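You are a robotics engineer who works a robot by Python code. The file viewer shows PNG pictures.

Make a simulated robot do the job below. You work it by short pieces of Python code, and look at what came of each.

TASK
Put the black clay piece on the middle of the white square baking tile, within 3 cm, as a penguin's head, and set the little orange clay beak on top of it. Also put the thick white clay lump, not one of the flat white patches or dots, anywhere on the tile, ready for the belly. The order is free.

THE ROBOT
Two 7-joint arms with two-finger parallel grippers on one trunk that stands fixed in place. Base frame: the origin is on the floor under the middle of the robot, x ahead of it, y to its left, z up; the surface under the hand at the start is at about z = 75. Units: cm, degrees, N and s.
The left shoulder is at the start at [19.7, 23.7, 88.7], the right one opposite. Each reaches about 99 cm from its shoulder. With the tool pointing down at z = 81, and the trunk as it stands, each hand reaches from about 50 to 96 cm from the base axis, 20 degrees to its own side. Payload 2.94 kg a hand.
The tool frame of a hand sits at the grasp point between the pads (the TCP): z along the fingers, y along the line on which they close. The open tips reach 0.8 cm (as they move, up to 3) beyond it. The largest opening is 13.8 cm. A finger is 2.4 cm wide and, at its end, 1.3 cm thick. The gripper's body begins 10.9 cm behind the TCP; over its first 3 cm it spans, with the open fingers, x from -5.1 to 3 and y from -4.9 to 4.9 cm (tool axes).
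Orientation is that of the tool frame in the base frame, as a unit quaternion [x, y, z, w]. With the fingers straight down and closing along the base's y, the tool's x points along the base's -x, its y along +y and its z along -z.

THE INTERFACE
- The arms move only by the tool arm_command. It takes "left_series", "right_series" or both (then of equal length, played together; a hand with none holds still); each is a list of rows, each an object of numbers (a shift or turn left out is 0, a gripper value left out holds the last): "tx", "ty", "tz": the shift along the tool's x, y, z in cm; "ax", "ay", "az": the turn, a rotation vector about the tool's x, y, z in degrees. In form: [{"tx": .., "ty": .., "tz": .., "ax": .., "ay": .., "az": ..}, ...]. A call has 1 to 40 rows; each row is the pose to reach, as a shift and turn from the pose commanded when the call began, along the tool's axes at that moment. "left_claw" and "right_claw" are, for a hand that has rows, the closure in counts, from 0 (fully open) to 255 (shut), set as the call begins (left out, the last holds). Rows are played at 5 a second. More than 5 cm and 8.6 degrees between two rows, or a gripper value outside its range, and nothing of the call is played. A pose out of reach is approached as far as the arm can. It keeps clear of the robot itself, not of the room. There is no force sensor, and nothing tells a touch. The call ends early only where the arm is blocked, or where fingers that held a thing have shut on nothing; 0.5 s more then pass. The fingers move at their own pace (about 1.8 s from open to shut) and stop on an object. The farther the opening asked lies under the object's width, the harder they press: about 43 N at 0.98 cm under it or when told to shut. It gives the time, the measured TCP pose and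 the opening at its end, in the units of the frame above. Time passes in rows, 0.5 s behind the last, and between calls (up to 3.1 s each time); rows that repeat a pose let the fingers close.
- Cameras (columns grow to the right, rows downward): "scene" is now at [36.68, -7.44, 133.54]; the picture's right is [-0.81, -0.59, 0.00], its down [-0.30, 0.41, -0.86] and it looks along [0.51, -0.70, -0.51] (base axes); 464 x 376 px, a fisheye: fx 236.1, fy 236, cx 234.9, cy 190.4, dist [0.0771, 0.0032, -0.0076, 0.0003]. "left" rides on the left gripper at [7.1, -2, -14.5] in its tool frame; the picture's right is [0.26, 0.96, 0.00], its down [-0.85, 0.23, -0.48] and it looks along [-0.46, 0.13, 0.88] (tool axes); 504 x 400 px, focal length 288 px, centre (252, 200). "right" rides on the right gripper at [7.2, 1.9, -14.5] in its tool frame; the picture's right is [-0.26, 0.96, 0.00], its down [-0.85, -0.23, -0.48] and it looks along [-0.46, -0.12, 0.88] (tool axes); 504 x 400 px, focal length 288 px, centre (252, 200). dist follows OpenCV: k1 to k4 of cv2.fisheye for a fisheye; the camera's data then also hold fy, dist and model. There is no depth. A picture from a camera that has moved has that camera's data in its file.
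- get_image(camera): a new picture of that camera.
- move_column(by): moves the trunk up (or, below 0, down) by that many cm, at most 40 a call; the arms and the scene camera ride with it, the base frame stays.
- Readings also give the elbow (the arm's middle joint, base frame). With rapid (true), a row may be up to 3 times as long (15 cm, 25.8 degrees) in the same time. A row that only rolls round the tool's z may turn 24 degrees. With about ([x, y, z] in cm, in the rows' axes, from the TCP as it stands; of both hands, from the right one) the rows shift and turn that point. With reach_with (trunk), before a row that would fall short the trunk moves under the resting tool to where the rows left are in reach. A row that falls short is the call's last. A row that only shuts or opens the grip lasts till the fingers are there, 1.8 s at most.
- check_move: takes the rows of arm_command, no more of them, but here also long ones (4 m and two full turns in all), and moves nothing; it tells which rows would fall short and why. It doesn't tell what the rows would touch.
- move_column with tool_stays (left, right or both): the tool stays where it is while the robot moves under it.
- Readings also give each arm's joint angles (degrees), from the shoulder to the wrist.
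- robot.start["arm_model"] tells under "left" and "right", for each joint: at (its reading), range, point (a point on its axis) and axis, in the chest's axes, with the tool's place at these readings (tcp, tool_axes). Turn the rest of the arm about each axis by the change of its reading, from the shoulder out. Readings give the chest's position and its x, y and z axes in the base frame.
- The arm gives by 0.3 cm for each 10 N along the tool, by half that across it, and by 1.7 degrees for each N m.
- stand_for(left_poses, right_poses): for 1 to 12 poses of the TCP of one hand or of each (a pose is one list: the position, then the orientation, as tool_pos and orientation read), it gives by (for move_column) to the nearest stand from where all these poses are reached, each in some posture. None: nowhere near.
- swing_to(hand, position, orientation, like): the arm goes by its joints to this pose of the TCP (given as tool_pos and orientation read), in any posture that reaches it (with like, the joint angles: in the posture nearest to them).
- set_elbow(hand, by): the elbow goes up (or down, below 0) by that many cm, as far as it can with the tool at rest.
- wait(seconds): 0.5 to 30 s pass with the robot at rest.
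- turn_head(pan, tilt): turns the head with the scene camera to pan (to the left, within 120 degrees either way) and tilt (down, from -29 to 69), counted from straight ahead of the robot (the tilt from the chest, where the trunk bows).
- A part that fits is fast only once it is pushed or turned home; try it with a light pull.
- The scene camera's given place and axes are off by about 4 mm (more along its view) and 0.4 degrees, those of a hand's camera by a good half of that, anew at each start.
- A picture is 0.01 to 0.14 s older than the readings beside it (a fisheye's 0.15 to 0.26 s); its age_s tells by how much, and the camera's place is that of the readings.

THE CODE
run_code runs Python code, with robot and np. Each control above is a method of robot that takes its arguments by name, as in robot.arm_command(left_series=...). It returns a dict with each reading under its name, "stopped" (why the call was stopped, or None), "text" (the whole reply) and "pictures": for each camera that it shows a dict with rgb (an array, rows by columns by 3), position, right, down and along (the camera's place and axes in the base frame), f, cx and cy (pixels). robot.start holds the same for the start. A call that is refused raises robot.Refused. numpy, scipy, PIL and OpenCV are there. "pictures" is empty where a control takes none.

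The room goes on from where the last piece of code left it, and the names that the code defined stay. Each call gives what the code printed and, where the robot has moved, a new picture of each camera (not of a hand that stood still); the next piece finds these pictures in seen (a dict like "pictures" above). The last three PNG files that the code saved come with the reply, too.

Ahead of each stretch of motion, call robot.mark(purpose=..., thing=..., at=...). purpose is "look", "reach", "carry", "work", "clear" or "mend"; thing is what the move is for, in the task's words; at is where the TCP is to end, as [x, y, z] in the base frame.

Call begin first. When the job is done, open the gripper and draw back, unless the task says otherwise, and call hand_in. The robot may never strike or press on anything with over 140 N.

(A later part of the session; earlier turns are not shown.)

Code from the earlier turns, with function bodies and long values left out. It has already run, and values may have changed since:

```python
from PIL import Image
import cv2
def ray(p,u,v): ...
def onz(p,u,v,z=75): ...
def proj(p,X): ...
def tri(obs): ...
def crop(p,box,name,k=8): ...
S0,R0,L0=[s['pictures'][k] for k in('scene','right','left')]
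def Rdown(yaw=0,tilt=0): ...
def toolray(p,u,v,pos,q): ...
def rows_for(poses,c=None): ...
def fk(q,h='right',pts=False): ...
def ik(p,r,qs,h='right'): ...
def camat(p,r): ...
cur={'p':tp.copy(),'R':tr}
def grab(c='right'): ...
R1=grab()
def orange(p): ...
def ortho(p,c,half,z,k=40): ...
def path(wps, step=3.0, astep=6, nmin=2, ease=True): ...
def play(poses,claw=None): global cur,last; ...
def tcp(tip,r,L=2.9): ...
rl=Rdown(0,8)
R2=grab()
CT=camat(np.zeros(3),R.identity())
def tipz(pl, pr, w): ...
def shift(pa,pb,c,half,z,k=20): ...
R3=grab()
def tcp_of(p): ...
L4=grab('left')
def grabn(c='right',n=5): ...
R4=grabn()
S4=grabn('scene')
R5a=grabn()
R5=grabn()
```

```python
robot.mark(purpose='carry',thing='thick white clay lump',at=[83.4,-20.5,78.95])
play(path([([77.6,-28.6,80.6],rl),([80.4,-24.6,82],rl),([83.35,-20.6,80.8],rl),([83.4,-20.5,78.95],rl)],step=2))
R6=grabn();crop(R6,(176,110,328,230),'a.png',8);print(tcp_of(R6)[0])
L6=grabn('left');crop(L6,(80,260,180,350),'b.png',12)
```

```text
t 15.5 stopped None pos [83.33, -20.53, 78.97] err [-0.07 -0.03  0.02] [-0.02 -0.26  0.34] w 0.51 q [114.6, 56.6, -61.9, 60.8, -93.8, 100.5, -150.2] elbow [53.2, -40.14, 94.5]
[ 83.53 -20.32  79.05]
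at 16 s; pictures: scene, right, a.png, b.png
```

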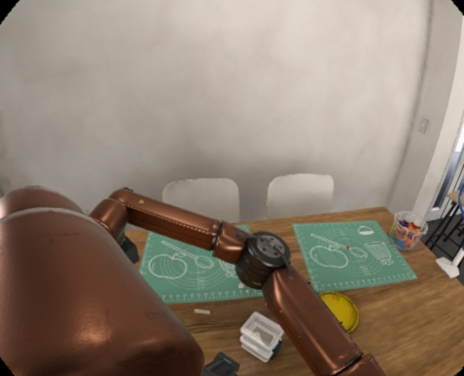

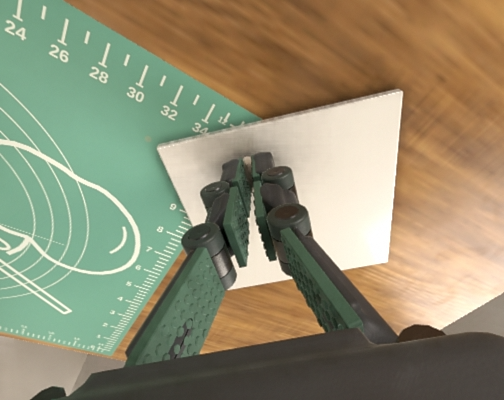

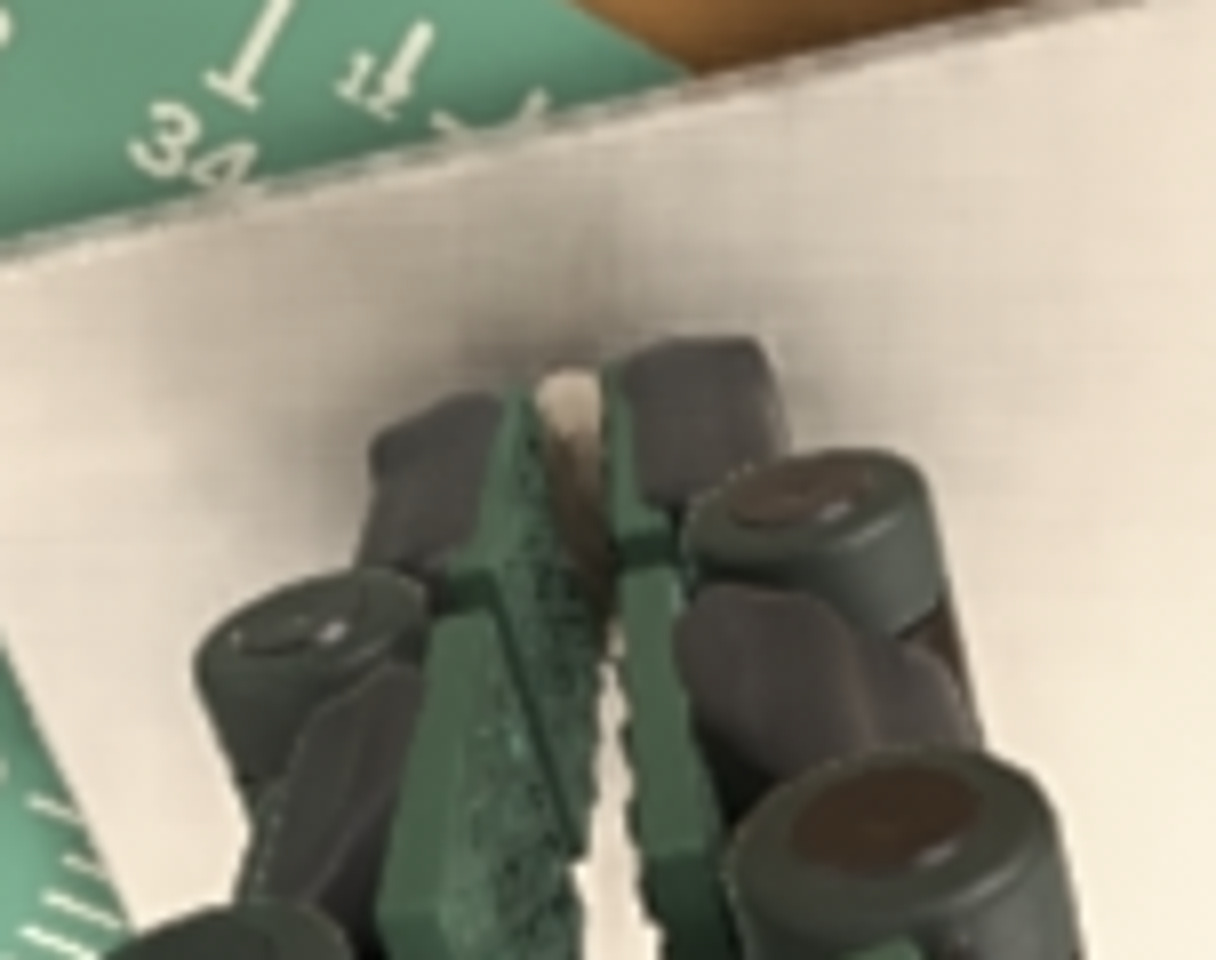

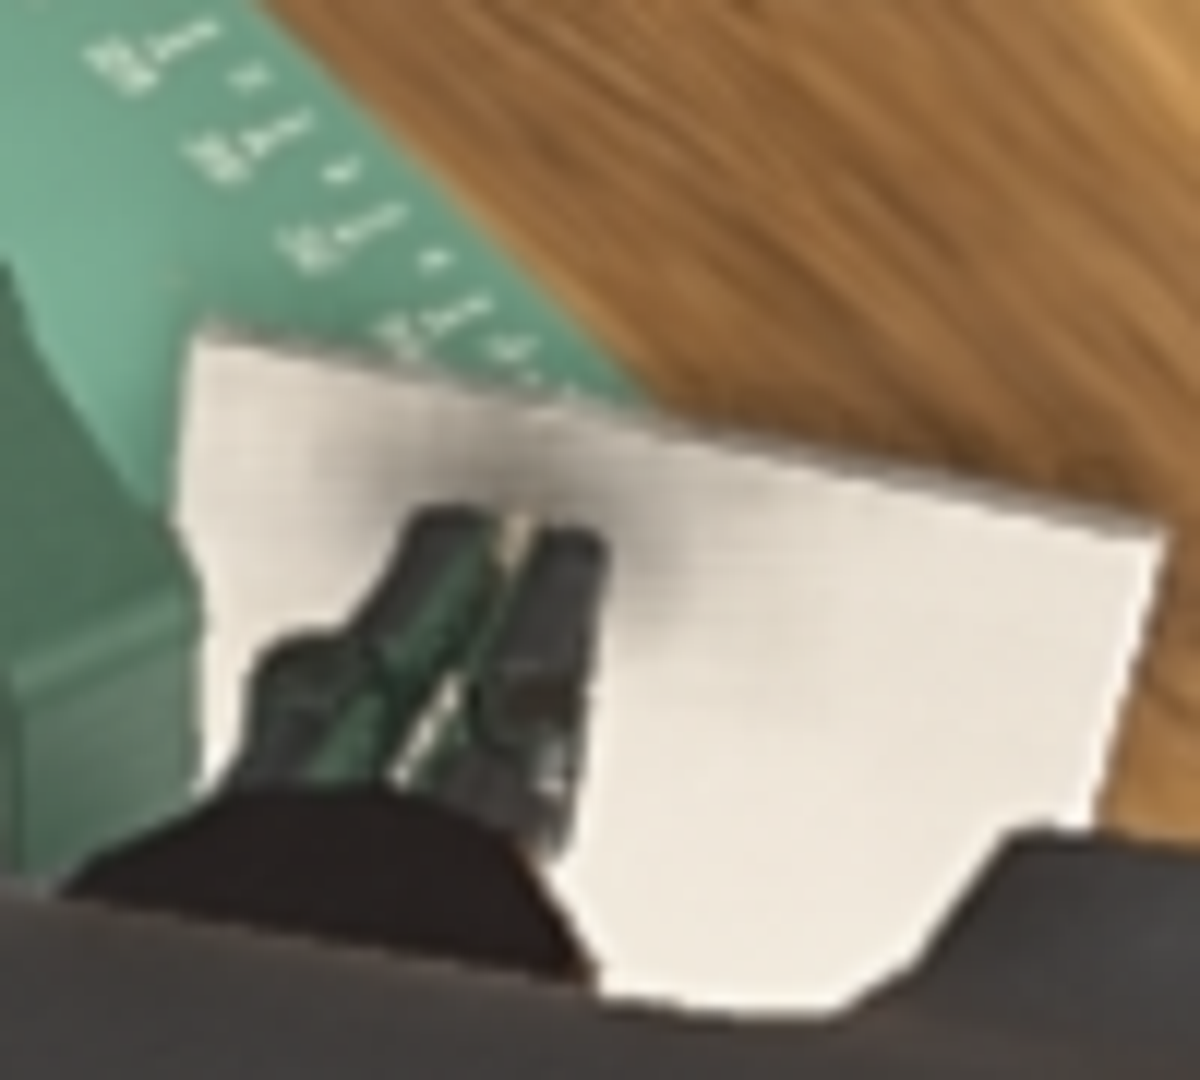

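```python
R6b=grabn(n=2);crop(R6b,(176,110,328,230),'c.png',8)
robot.mark(purpose='clear',thing='thick white clay lump',at=[83.4,-20.5,81.5])
play([(cur['p'],rl),([83.4,-20.5,79.5],rl),([83.35,-20.5,80.7],rl),([83.3,-20.5,82],rl)],claw=196)
R7=grabn();crop(R7,(176,80,328,200),'a.png',8);print(tcp_of(R7)[0])
L7=grabn('left');crop(L7,(80,260,180,350),'b.png',12)
```

```text
t 17.5 stopped None pos [83.54, -20.54, 82.16] err [ 0.24 -0.04  0.16] [-0.02 -0.15  0.34] w 3.22 q [117.5, 56.0, -61.8, 58.1, -93.5, 103.0, -151.5] elbow [53.18, -39.56, 96.16]
[ 83.42 -20.44  82.07]
at 17 s; pictures: scene, right, c.png, a.png, b.png
```

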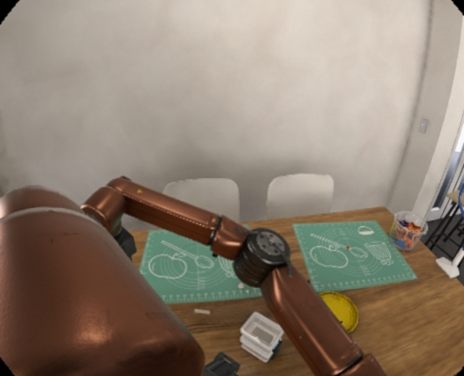

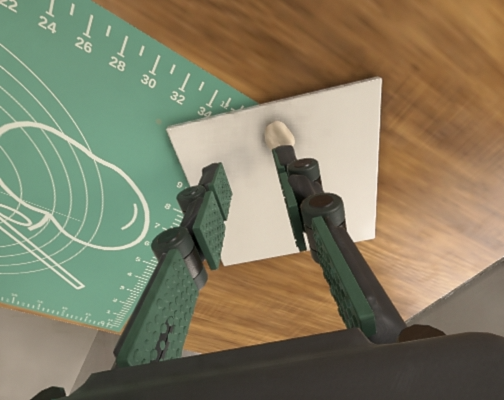

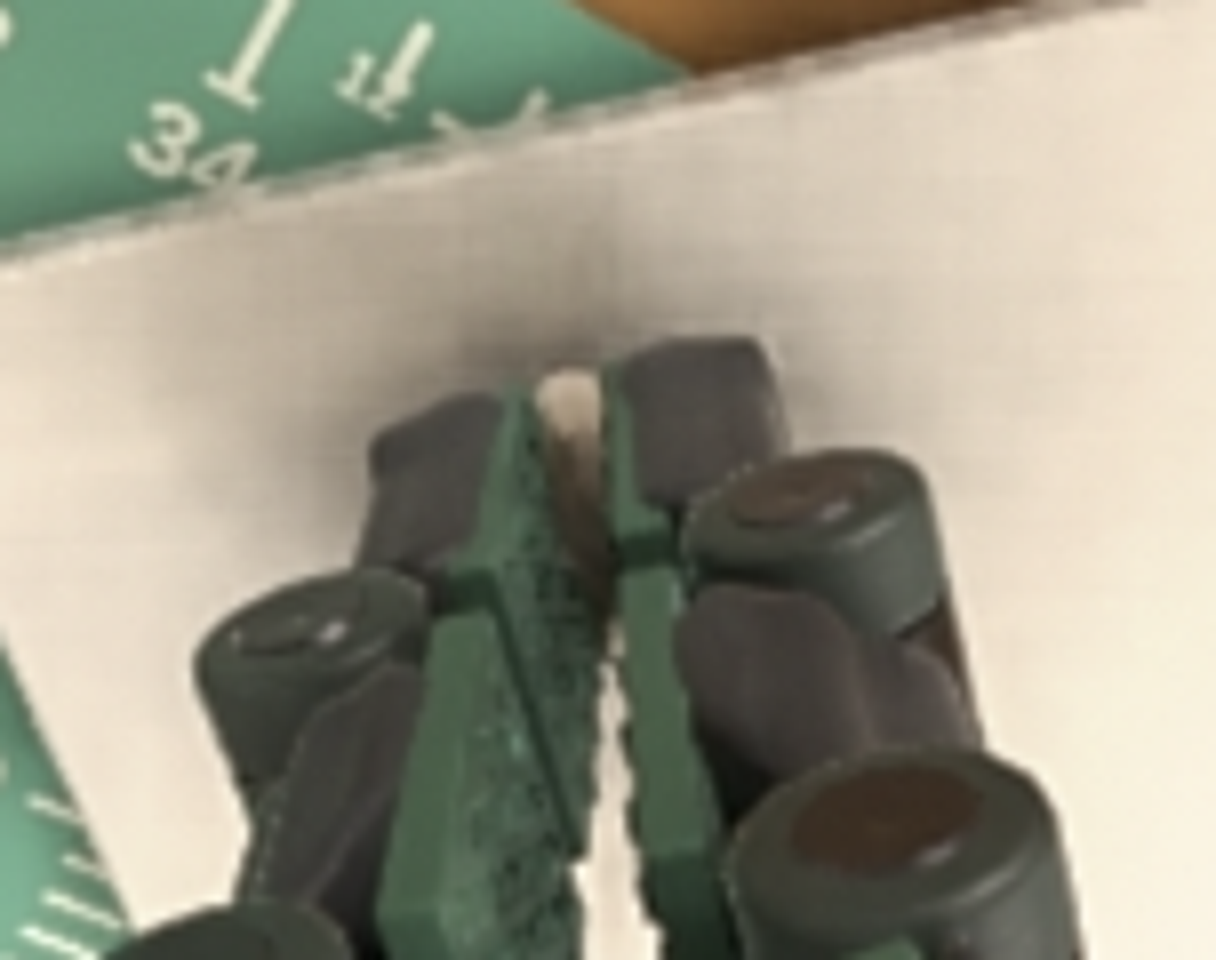

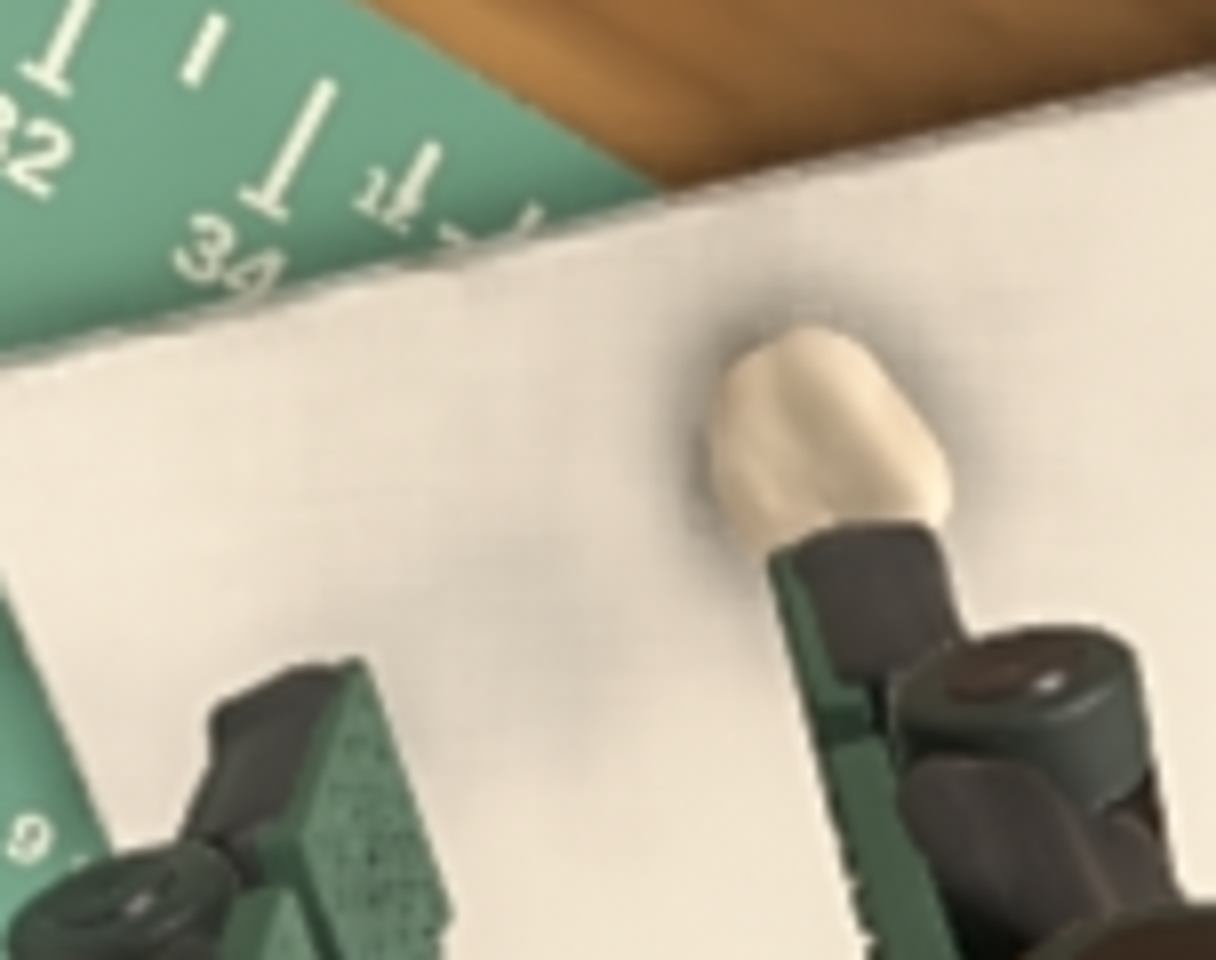

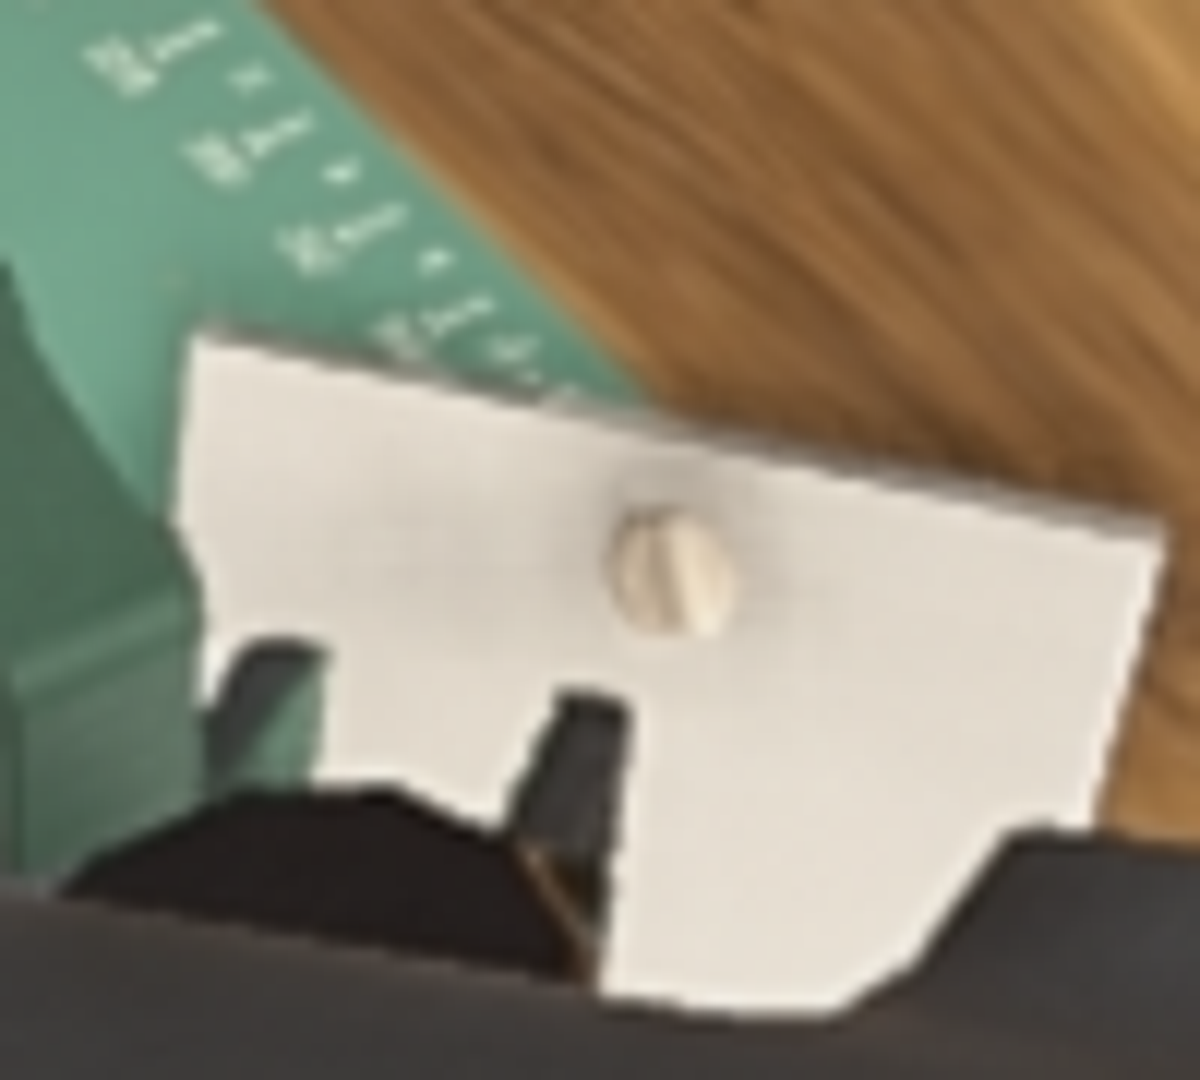

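```python
print('lump',onz(R7,176+828/8,80+450/8,76.4))
a=onz(R1,62+295/20,156+280/20,76.9);b=onz(R1,62+520/20,156+540/20,76.9);print(a,b,np.degrees(np.arctan2(*(b-a)[[1,0]])))
def bright(im,g=.45):return np.clip((im/255.)**g*255,0,255).astype('u1')
Image.fromarray(bright(np.hstack([ortho(p,(74.7,-48.6),2.5,76.3,100) for p in(R0,R1,S0)]))).save('a.png')
Image.fromarray(np.clip(R1['rgb'][156:196,62:102].astype(float)*4,0,255).astype('u1')).resize((800,800),Image.BICUBIC).save('b.png')
for z in(75.8,76,76.2):
  for p,tc in((R7,[(166.5,128.5),(382.5,77.5),(374,238.5)]),(R6,[(157,146),(403,90),(388.5,262.5)])):
    T=np.array([onz(p,u,v,z) for u,v in tc]);print(z,T[:,:2].ravel(),(T[0]+T[2])/2,np.linalg.norm(T-np.roll(T,1,0),axis=1))
for yaw in(0,-5,-10,-20):
  for tilt in (4,8):
    P=[(74,-48.6,83),(74.4,-48.6,78.5),(74.4,-48.6,81),(87.5,-18.8,82.5),(87.5,-18.8,79),(87.5,-18.8,84)]
    print(yaw,tilt,robot.check_move(right_series=rows_for([(p,Rdown(yaw,tilt)) for p in P]))['text'])
```

```text
lump [ 83.14 -18.19  76.4 ]
[ 73.57 -48.1   76.9 ] [ 75.27 -48.02  76.9 ] 2.704196645649482
75.8 [ 80.63 -25.82  81.24 -10.8   96.24 -11.54] [ 88.44 -18.68  75.8 ] [21.16 15.03 15.03]
75.8 [ 80.66 -25.64  81.28 -10.72  96.38 -11.27] [ 88.52 -18.45  75.8 ] [21.3  14.93 15.11]
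76 [ 80.56 -25.74  81.17 -10.88  96.02 -11.61] [ 88.29 -18.68  76.  ] [20.94 14.88 14.87]
76 [ 80.58 -25.55  81.2  -10.81  96.11 -11.35] [ 88.35 -18.45  76.  ] [21.04 14.76 14.93]
76.2 [ 80.5  -25.67  81.09 -10.96  95.8  -11.69] [ 88.15 -18.68  76.2 ] [20.73 14.72 14.72]
76.2 [ 80.5  -25.47  81.11 -10.9   95.85 -11.44] [ 88.18 -18.45  76.2 ] [20.79 14.58 14.74]
0 4 right hand would fall short: row 1, 2, 3 (row 1: joint 7 at its end (1 is at the shoulder); short by 2.9 cm and 0.0 degrees; another posture of the arm reaches the last pose; with reach_with the robot looks for a place from which the rows are in reach)
0 8 right hand would fall short: row 1, 2 (row 1: joint 7 at its end (1 is at the shoulder); short by 1.4 cm and 0.0 degrees; another posture of the arm reaches the last pose; with reach_with the robot looks for a place from which the rows are in reach)
-5 4 every row is in reach
-5 8 every row is in reach
-10 4 every row is in reach
-10 8 every row is in reach
-20 4 every row is in reach
-20 8 every row is in reach
at 17 s; pictures: scene, a.png, b.png
```

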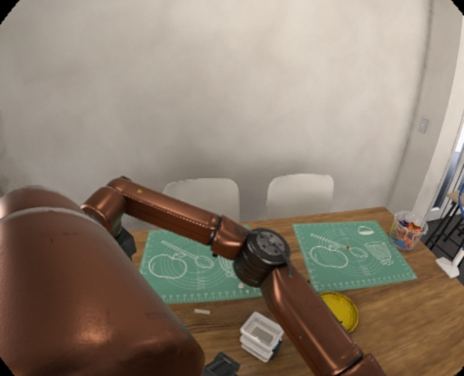

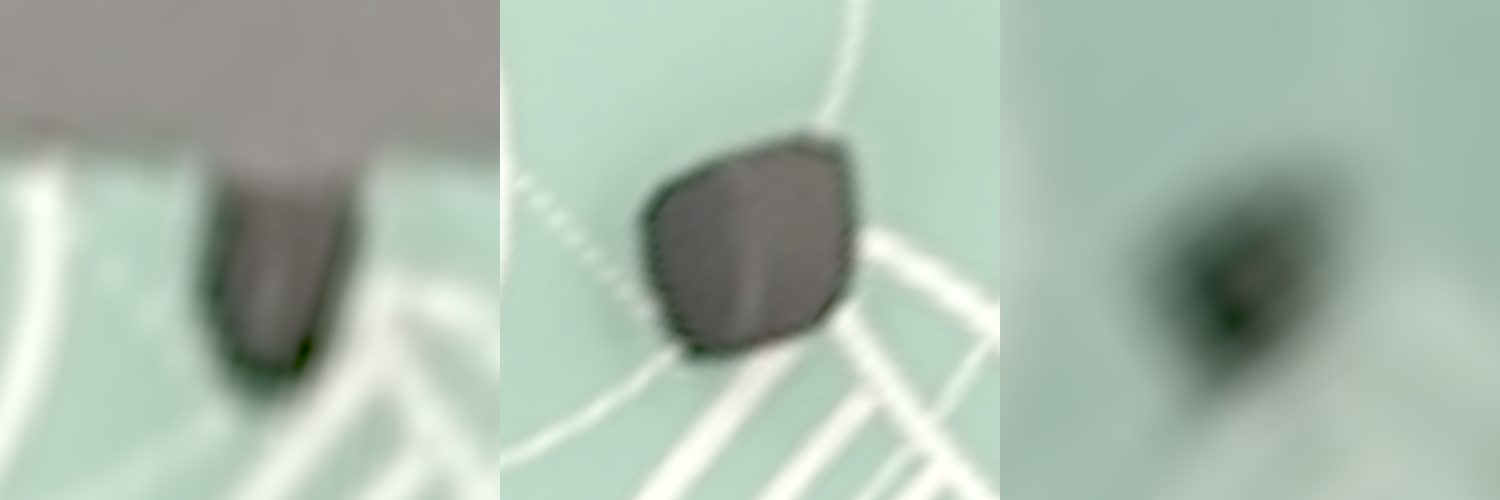

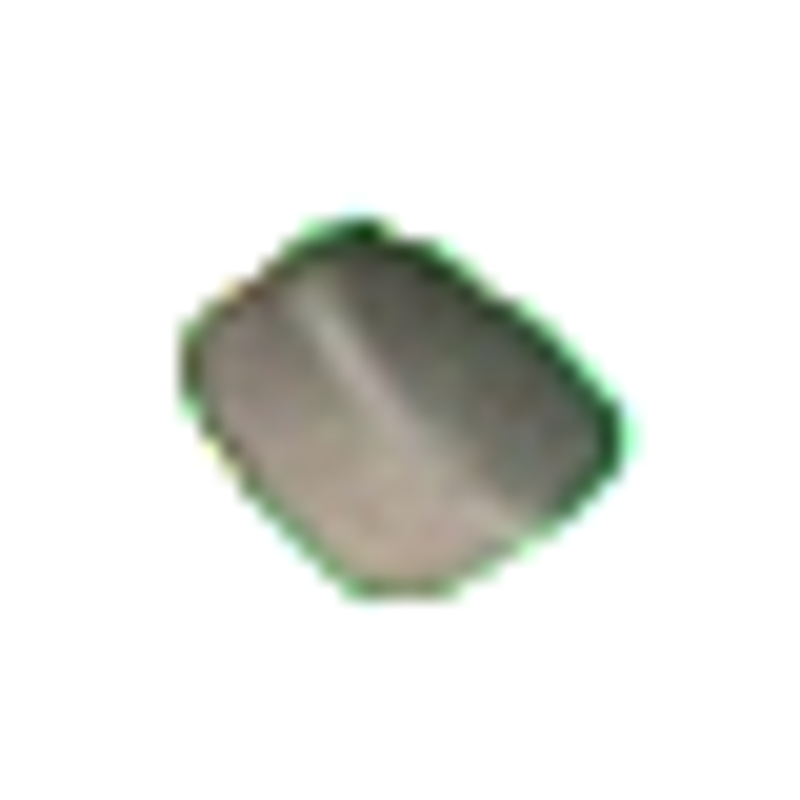

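```python
rb=Rdown(-90,0)
for tilt in(0,2):
    P=[([74.7,-48.6,81.5],rb),([74.7,-48.6,78.4],rb),([74.7,-48.6,81],rb),([87.7,-18.8,81.5],Rdown(-30,tilt)),([87.7,-18.8,78.8],Rdown(-30,tilt)),([87.7,-18.8,82.5],Rdown(-30,tilt))]
    print(tilt,robot.check_move(right_series=rows_for(P))['text'])
poses=path([([76,-45,83],Rdown(-80,1)),([74.7,-48.65,81.3],rb)],step=3.5,astep=8)
ck=robot.check_move(right_series=rows_for(poses))['text'];print(ck)
if ck.startswith('every'):
    robot.mark(purpose='reach',thing='black clay piece',at=[74.7,-48.65,78.4])
    play(poses)
    R8=grabn();crop(R8,(176,80,328,200),'a.png',8);print(tcp_of(R8)[0])
    Image.fromarray(bright(np.hstack([ortho(p,(74.7,-48.6),2.5,76.3,100) for p in(R0,R1,R8)]))).save('b.png')
```

```text
0 every row is in reach
2 every row is in reach
every row is in reach
t 20.9 stopped None pos [74.88, -48.41, 81.24] err [ 0.18  0.24 -0.06] [-0.16  0.16  0.16] w 3.22 q [108.1, 81.6, -60.0, 57.5, -89.7, 109.6, -87.8] elbow [42.6, -52.98, 95.57]
[ 74.99 -48.41  81.29]
at 21 s; pictures: scene, right, a.png, b.png
```

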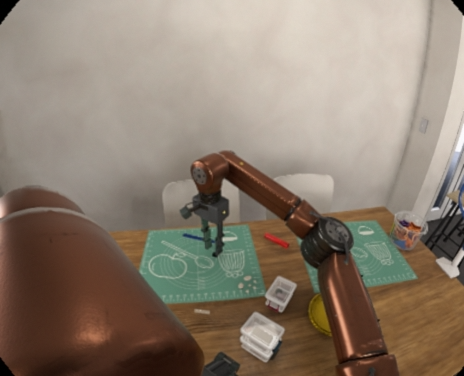

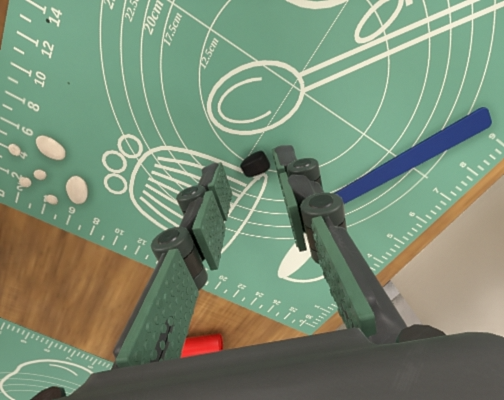

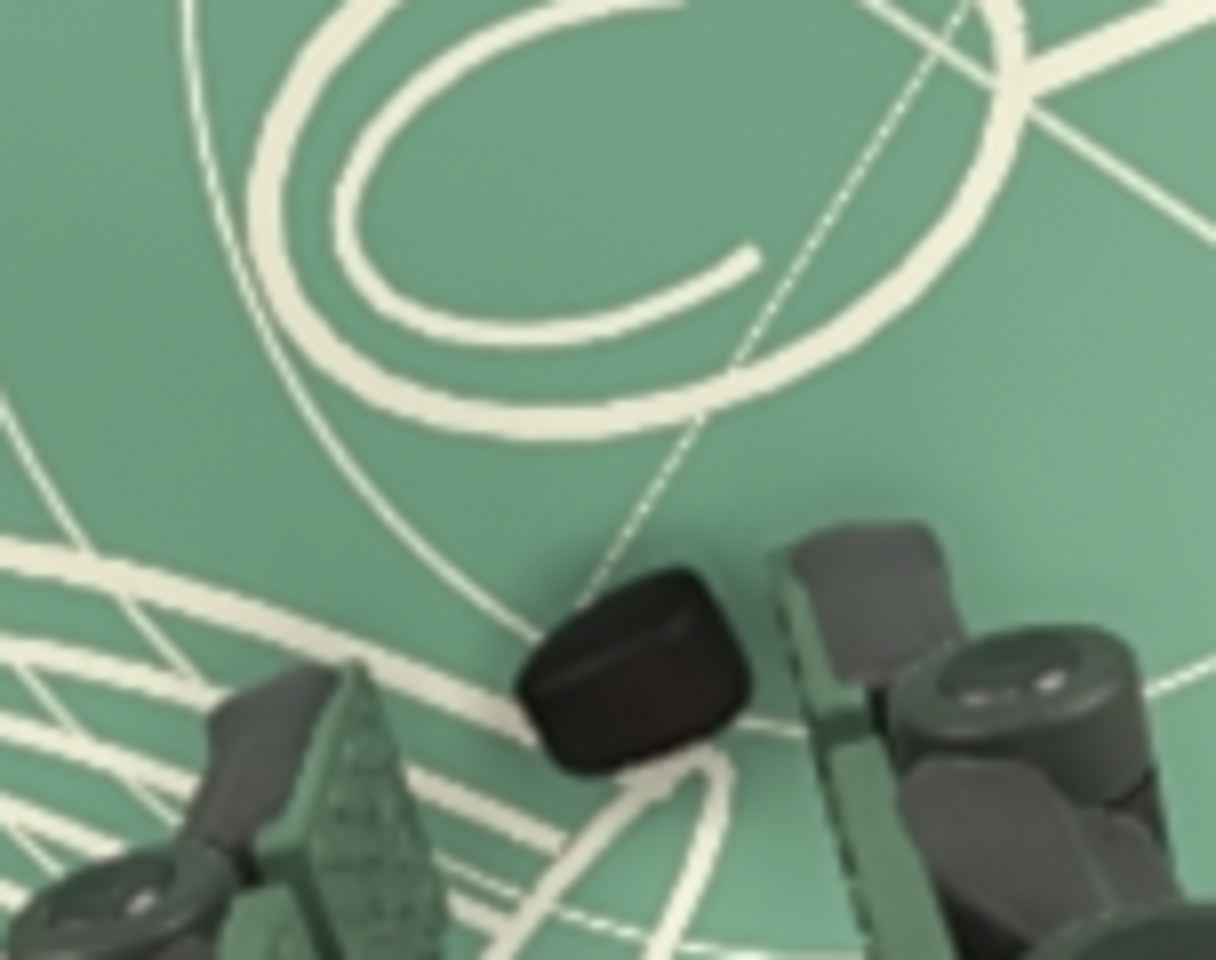

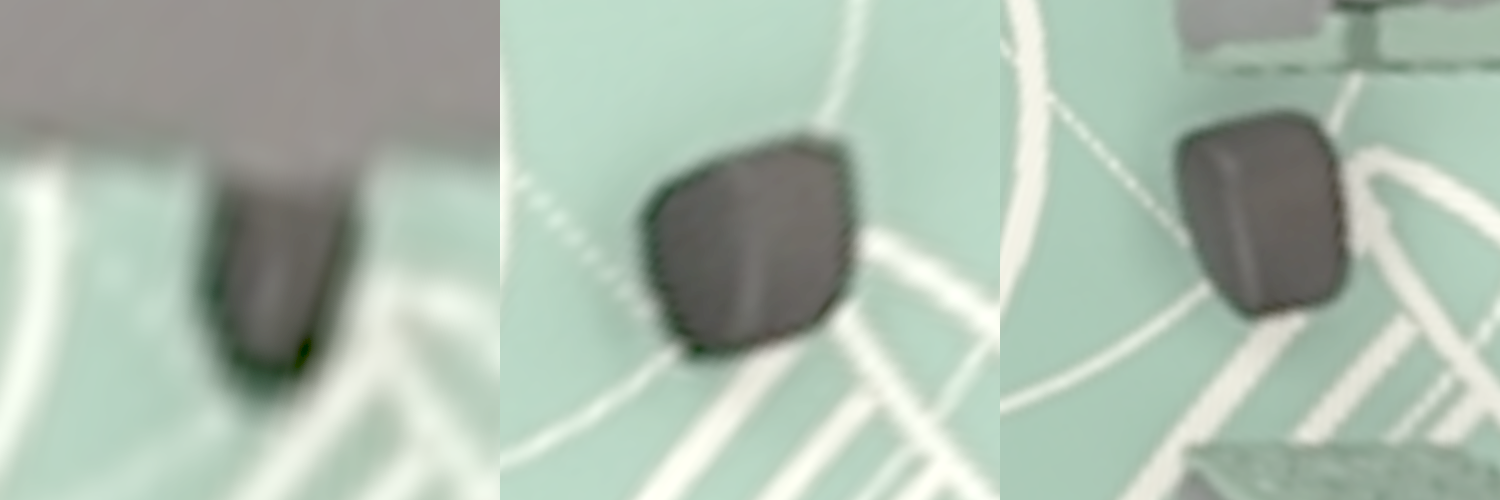

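```python
rb=Rdown(-81,0)
play(path([([74.88,-48.88,78.35],rb)],step=1.5))
R9=grabn();crop(R9,(176,110,328,230),'a.png',8);print(tcp_of(R9)[0])
def toolview(p,z,half=2.5,k=200):
    # picture rectified on the tool plane at depth z: columns = tool y, rows = -tool x
    n=int(2*half*k);g=(np.arange(n)+.5)/k-half
    X=np.stack(np.broadcast_arrays(-g[:,None],g[None,:],z),-1)-CT['position'];a=X@CT['along']
    im=bright(cv2.remap(p['rgb'],(252+288.3*(X@CT['right'])/a-.5).astype('f4'),(200+288.3*(X@CT['down'])/a-.5).astype('f4'),cv2.INTER_CUBIC),.6).copy()
    for t in np.arange(0,n,k//2):im[t,::8]=(255,0,0);im[::8,t]=(255,0,0)
    return im
Image.fromarray(toolview(R9,2.0)).save('b.png')
S9=grabn('scene');crop(S9,(190,225,240,270),'c.png',20)
```

```text
t 22.2 stopped None pos [74.86, -48.78, 78.41] err [-0.02  0.1   0.06] [-0.1   0.24  0.08] w 3.22 q [104.4, 82.4, -59.8, 59.4, -88.6, 106.4, -96.3] elbow [42.01, -53.72, 94.33]
[ 75.   -48.8   78.33]
at 22 s; pictures: scene, right, a.png, b.png, c.png
```

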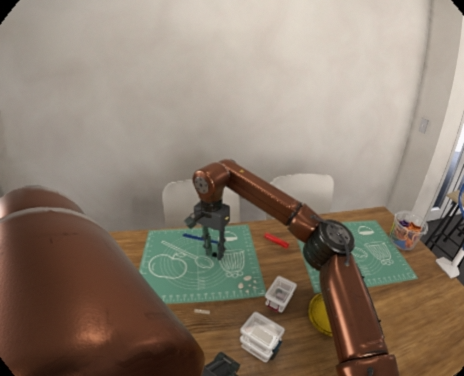

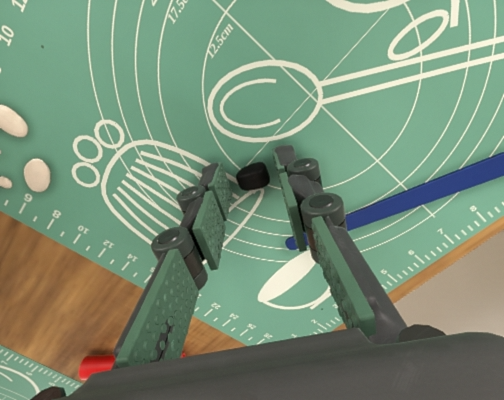

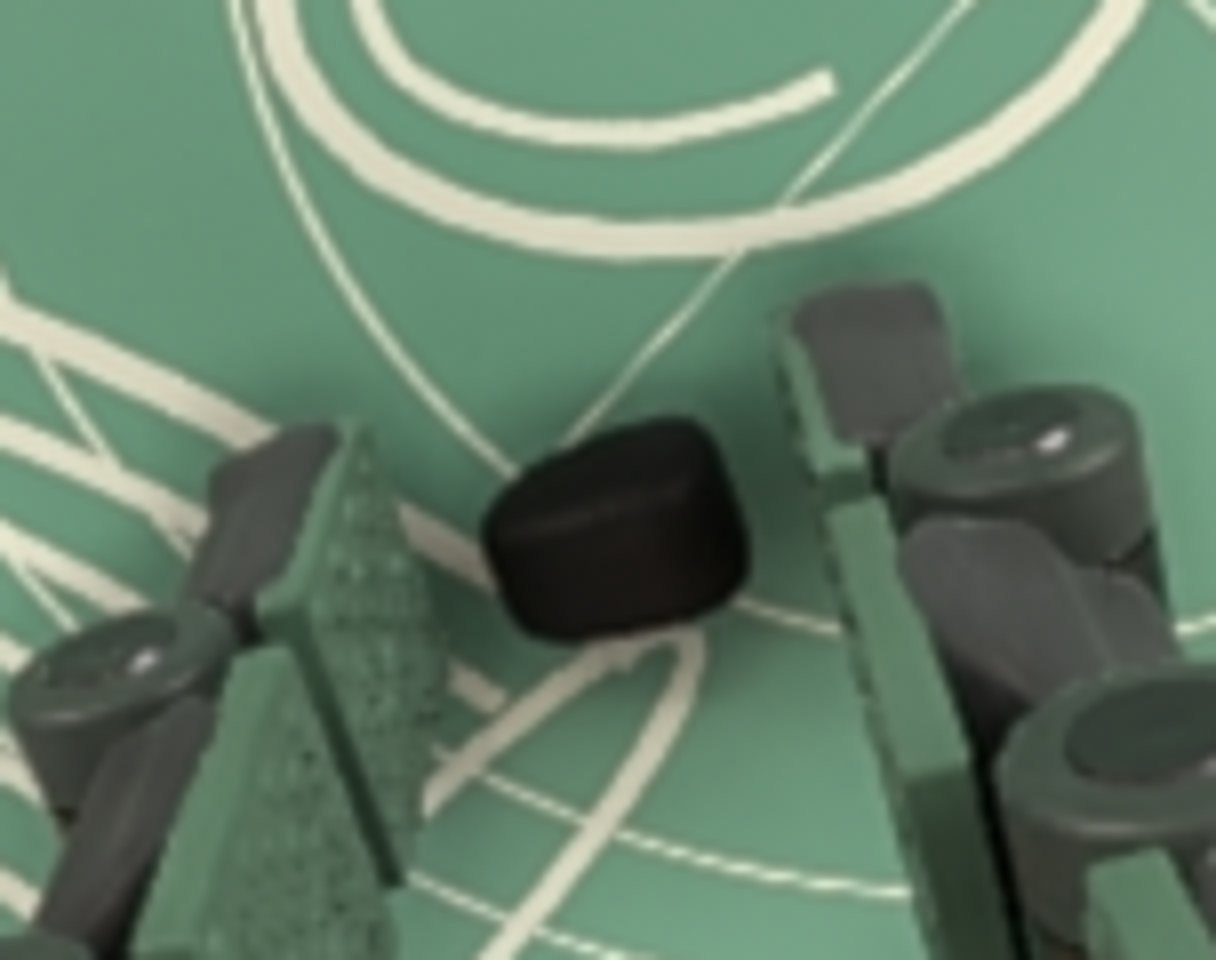

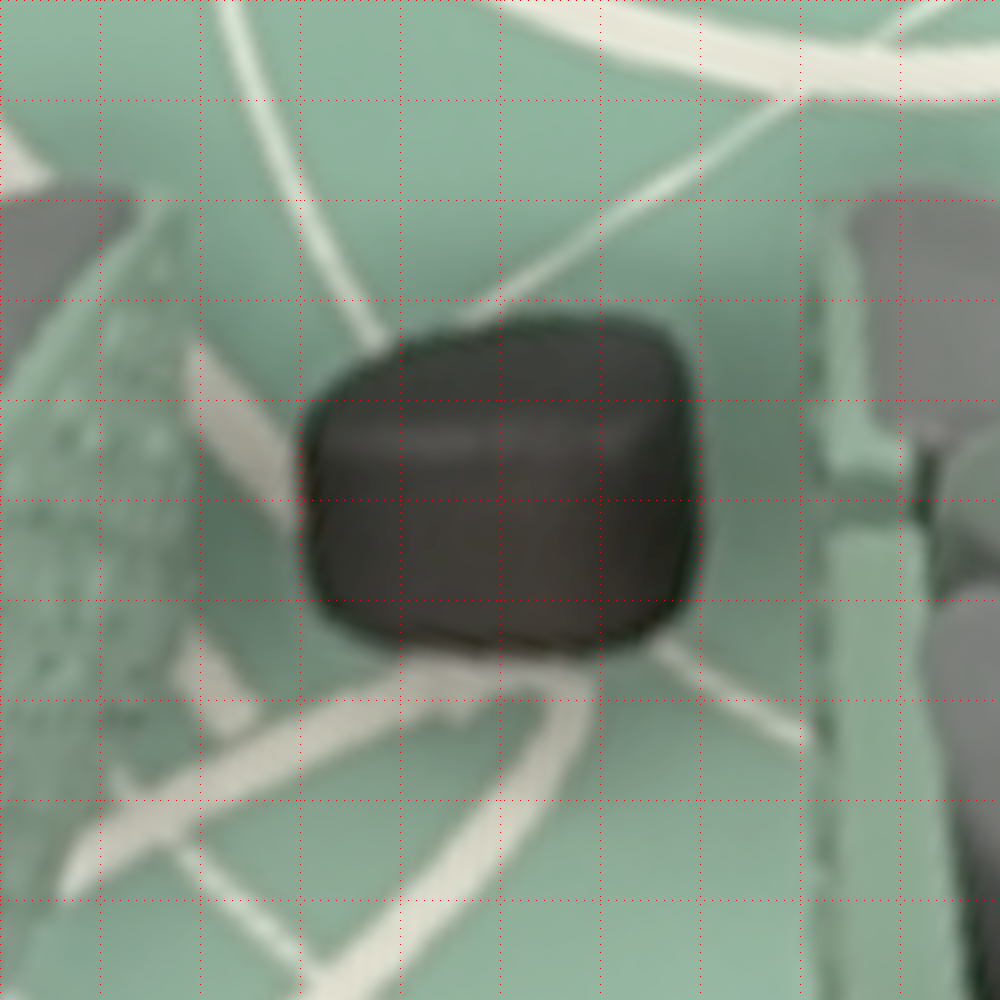

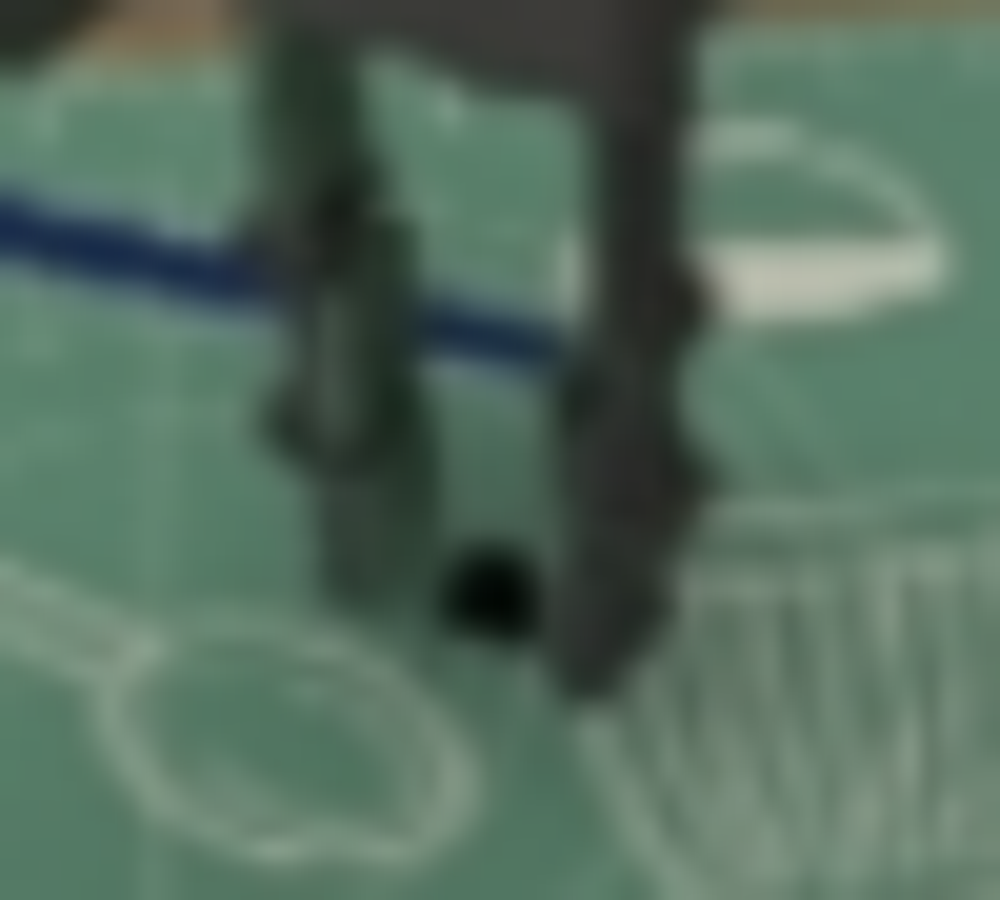

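```python
play([(cur['p'],rb)],claw=223)
R10=grabn();crop(R10,(176,110,328,230),'a.png',8);print(tcp_of(R10)[0])
Image.fromarray(toolview(R10,2.0)).save('b.png')
```

```text
t 22.9 stopped None pos [74.84, -48.74, 78.43] err [-0.04  0.14  0.08] [-0.1   0.24  0.08] w 1.76 q [104.4, 82.4, -59.8, 59.4, -88.6, 106.5, -96.2] elbow [42.01, -53.72, 94.33]
[ 74.98 -48.76  78.35]
at 23 s; pictures: scene, right, a.png, b.png
```

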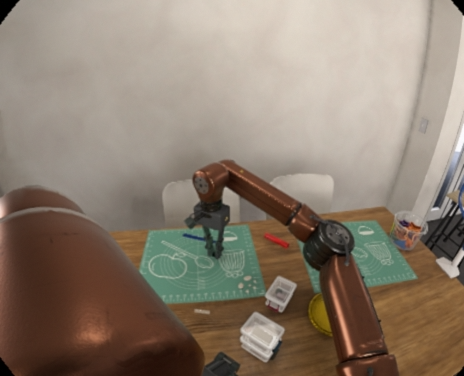

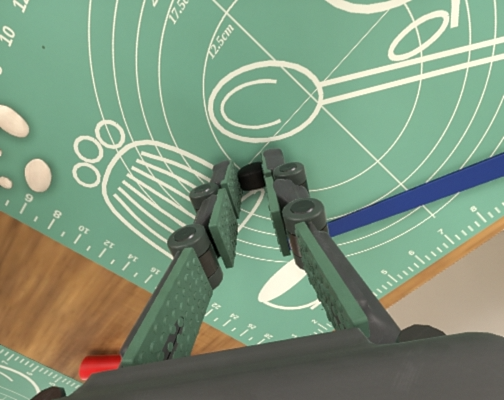

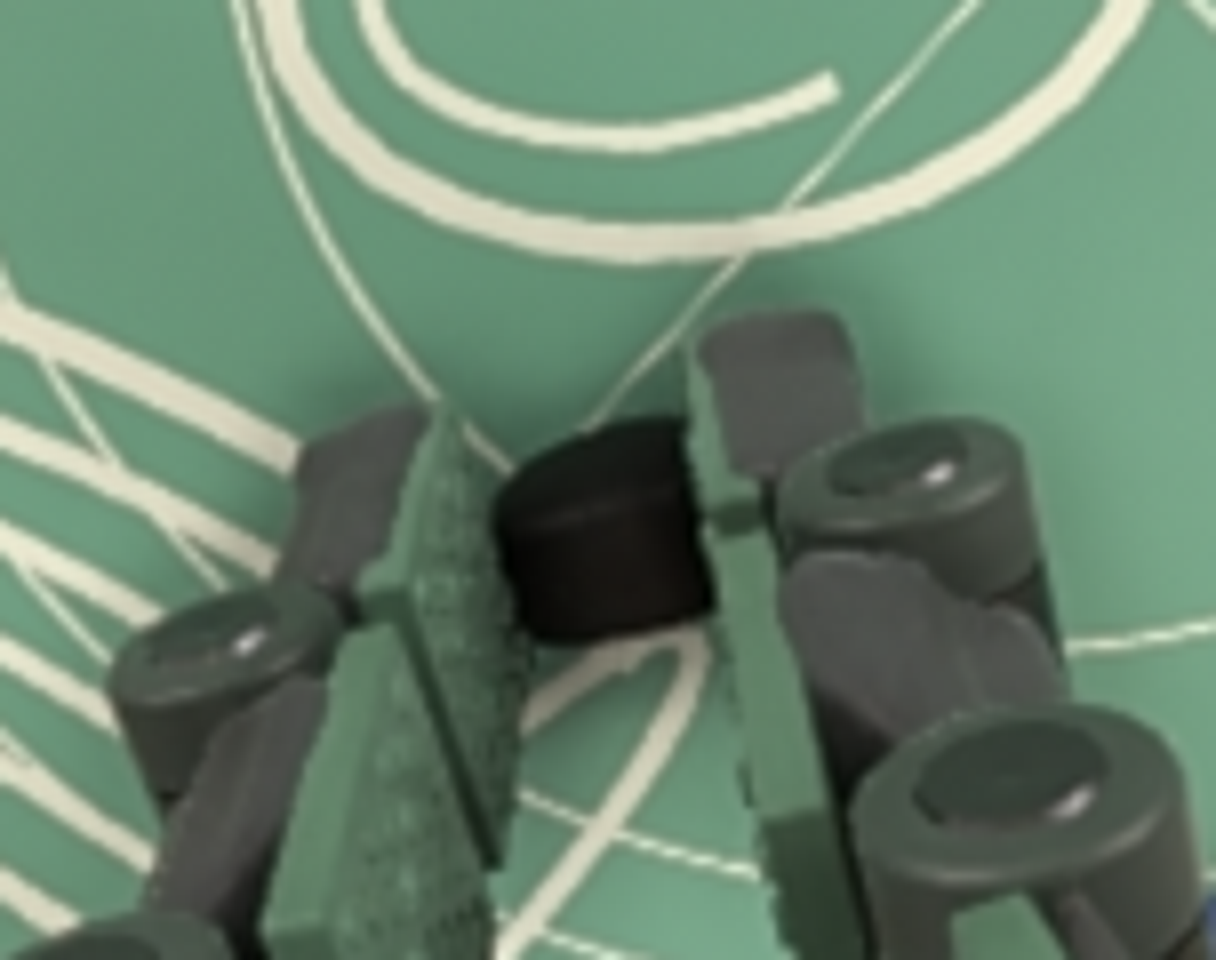

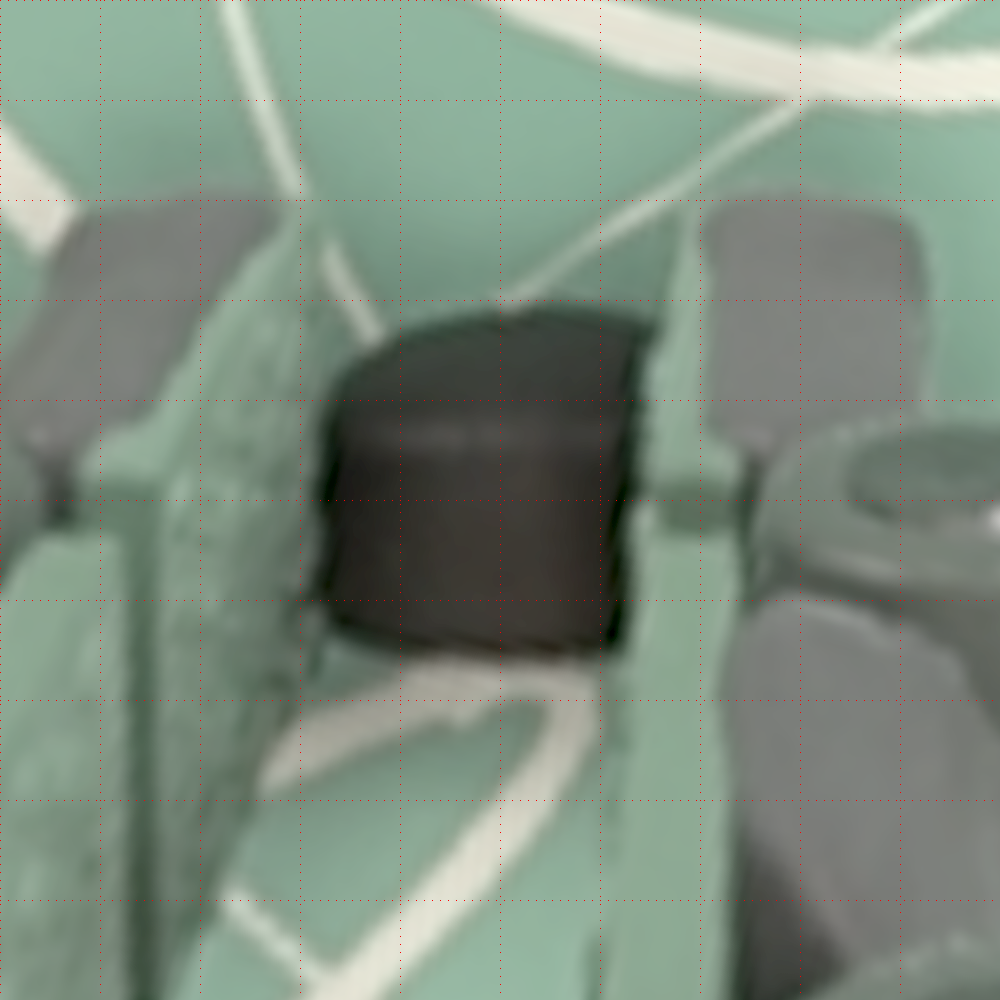

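```python
rp=Rdown(-30,0)
poses=path([([75.0,-48.6,81],rb),([81.5,-33.5,83],Rdown(-55,2)),([87.7,-19.2,81],rp),([87.9,-18.7,78.76],rp)],step=2.5,astep=6)
ck=robot.check_move(right_series=rows_for(poses))['text'];print(ck,len(poses))
if ck.startswith('every'):
    robot.mark(purpose='carry',thing='black clay piece',at=[87.9,-18.7,78.76])
    play(poses)
    R11=grabn();crop(R11,(176,110,328,230),'a.png',8);print(tcp_of(R11)[0])
    Image.fromarray(toolview(R11,2.0)).save('b.png')
    L11=grabn('left');crop(L11,(80,260,180,350),'c.png',12)
```

```text
every row is in reach 17
t 27.0 stopped None pos [87.85, -18.76, 78.75] err [-0.05 -0.06 -0.01] [ 0.08 -0.14 -0.02] w 1.72 q [121.1, 41.5, -66.0, 28.9, -94.8, 105.1, -135.6] elbow [56.25, -30.19, 95.87]
[ 87.94 -18.6   78.68]
at 27 s; pictures: scene, right, a.png, b.png, c.png
```

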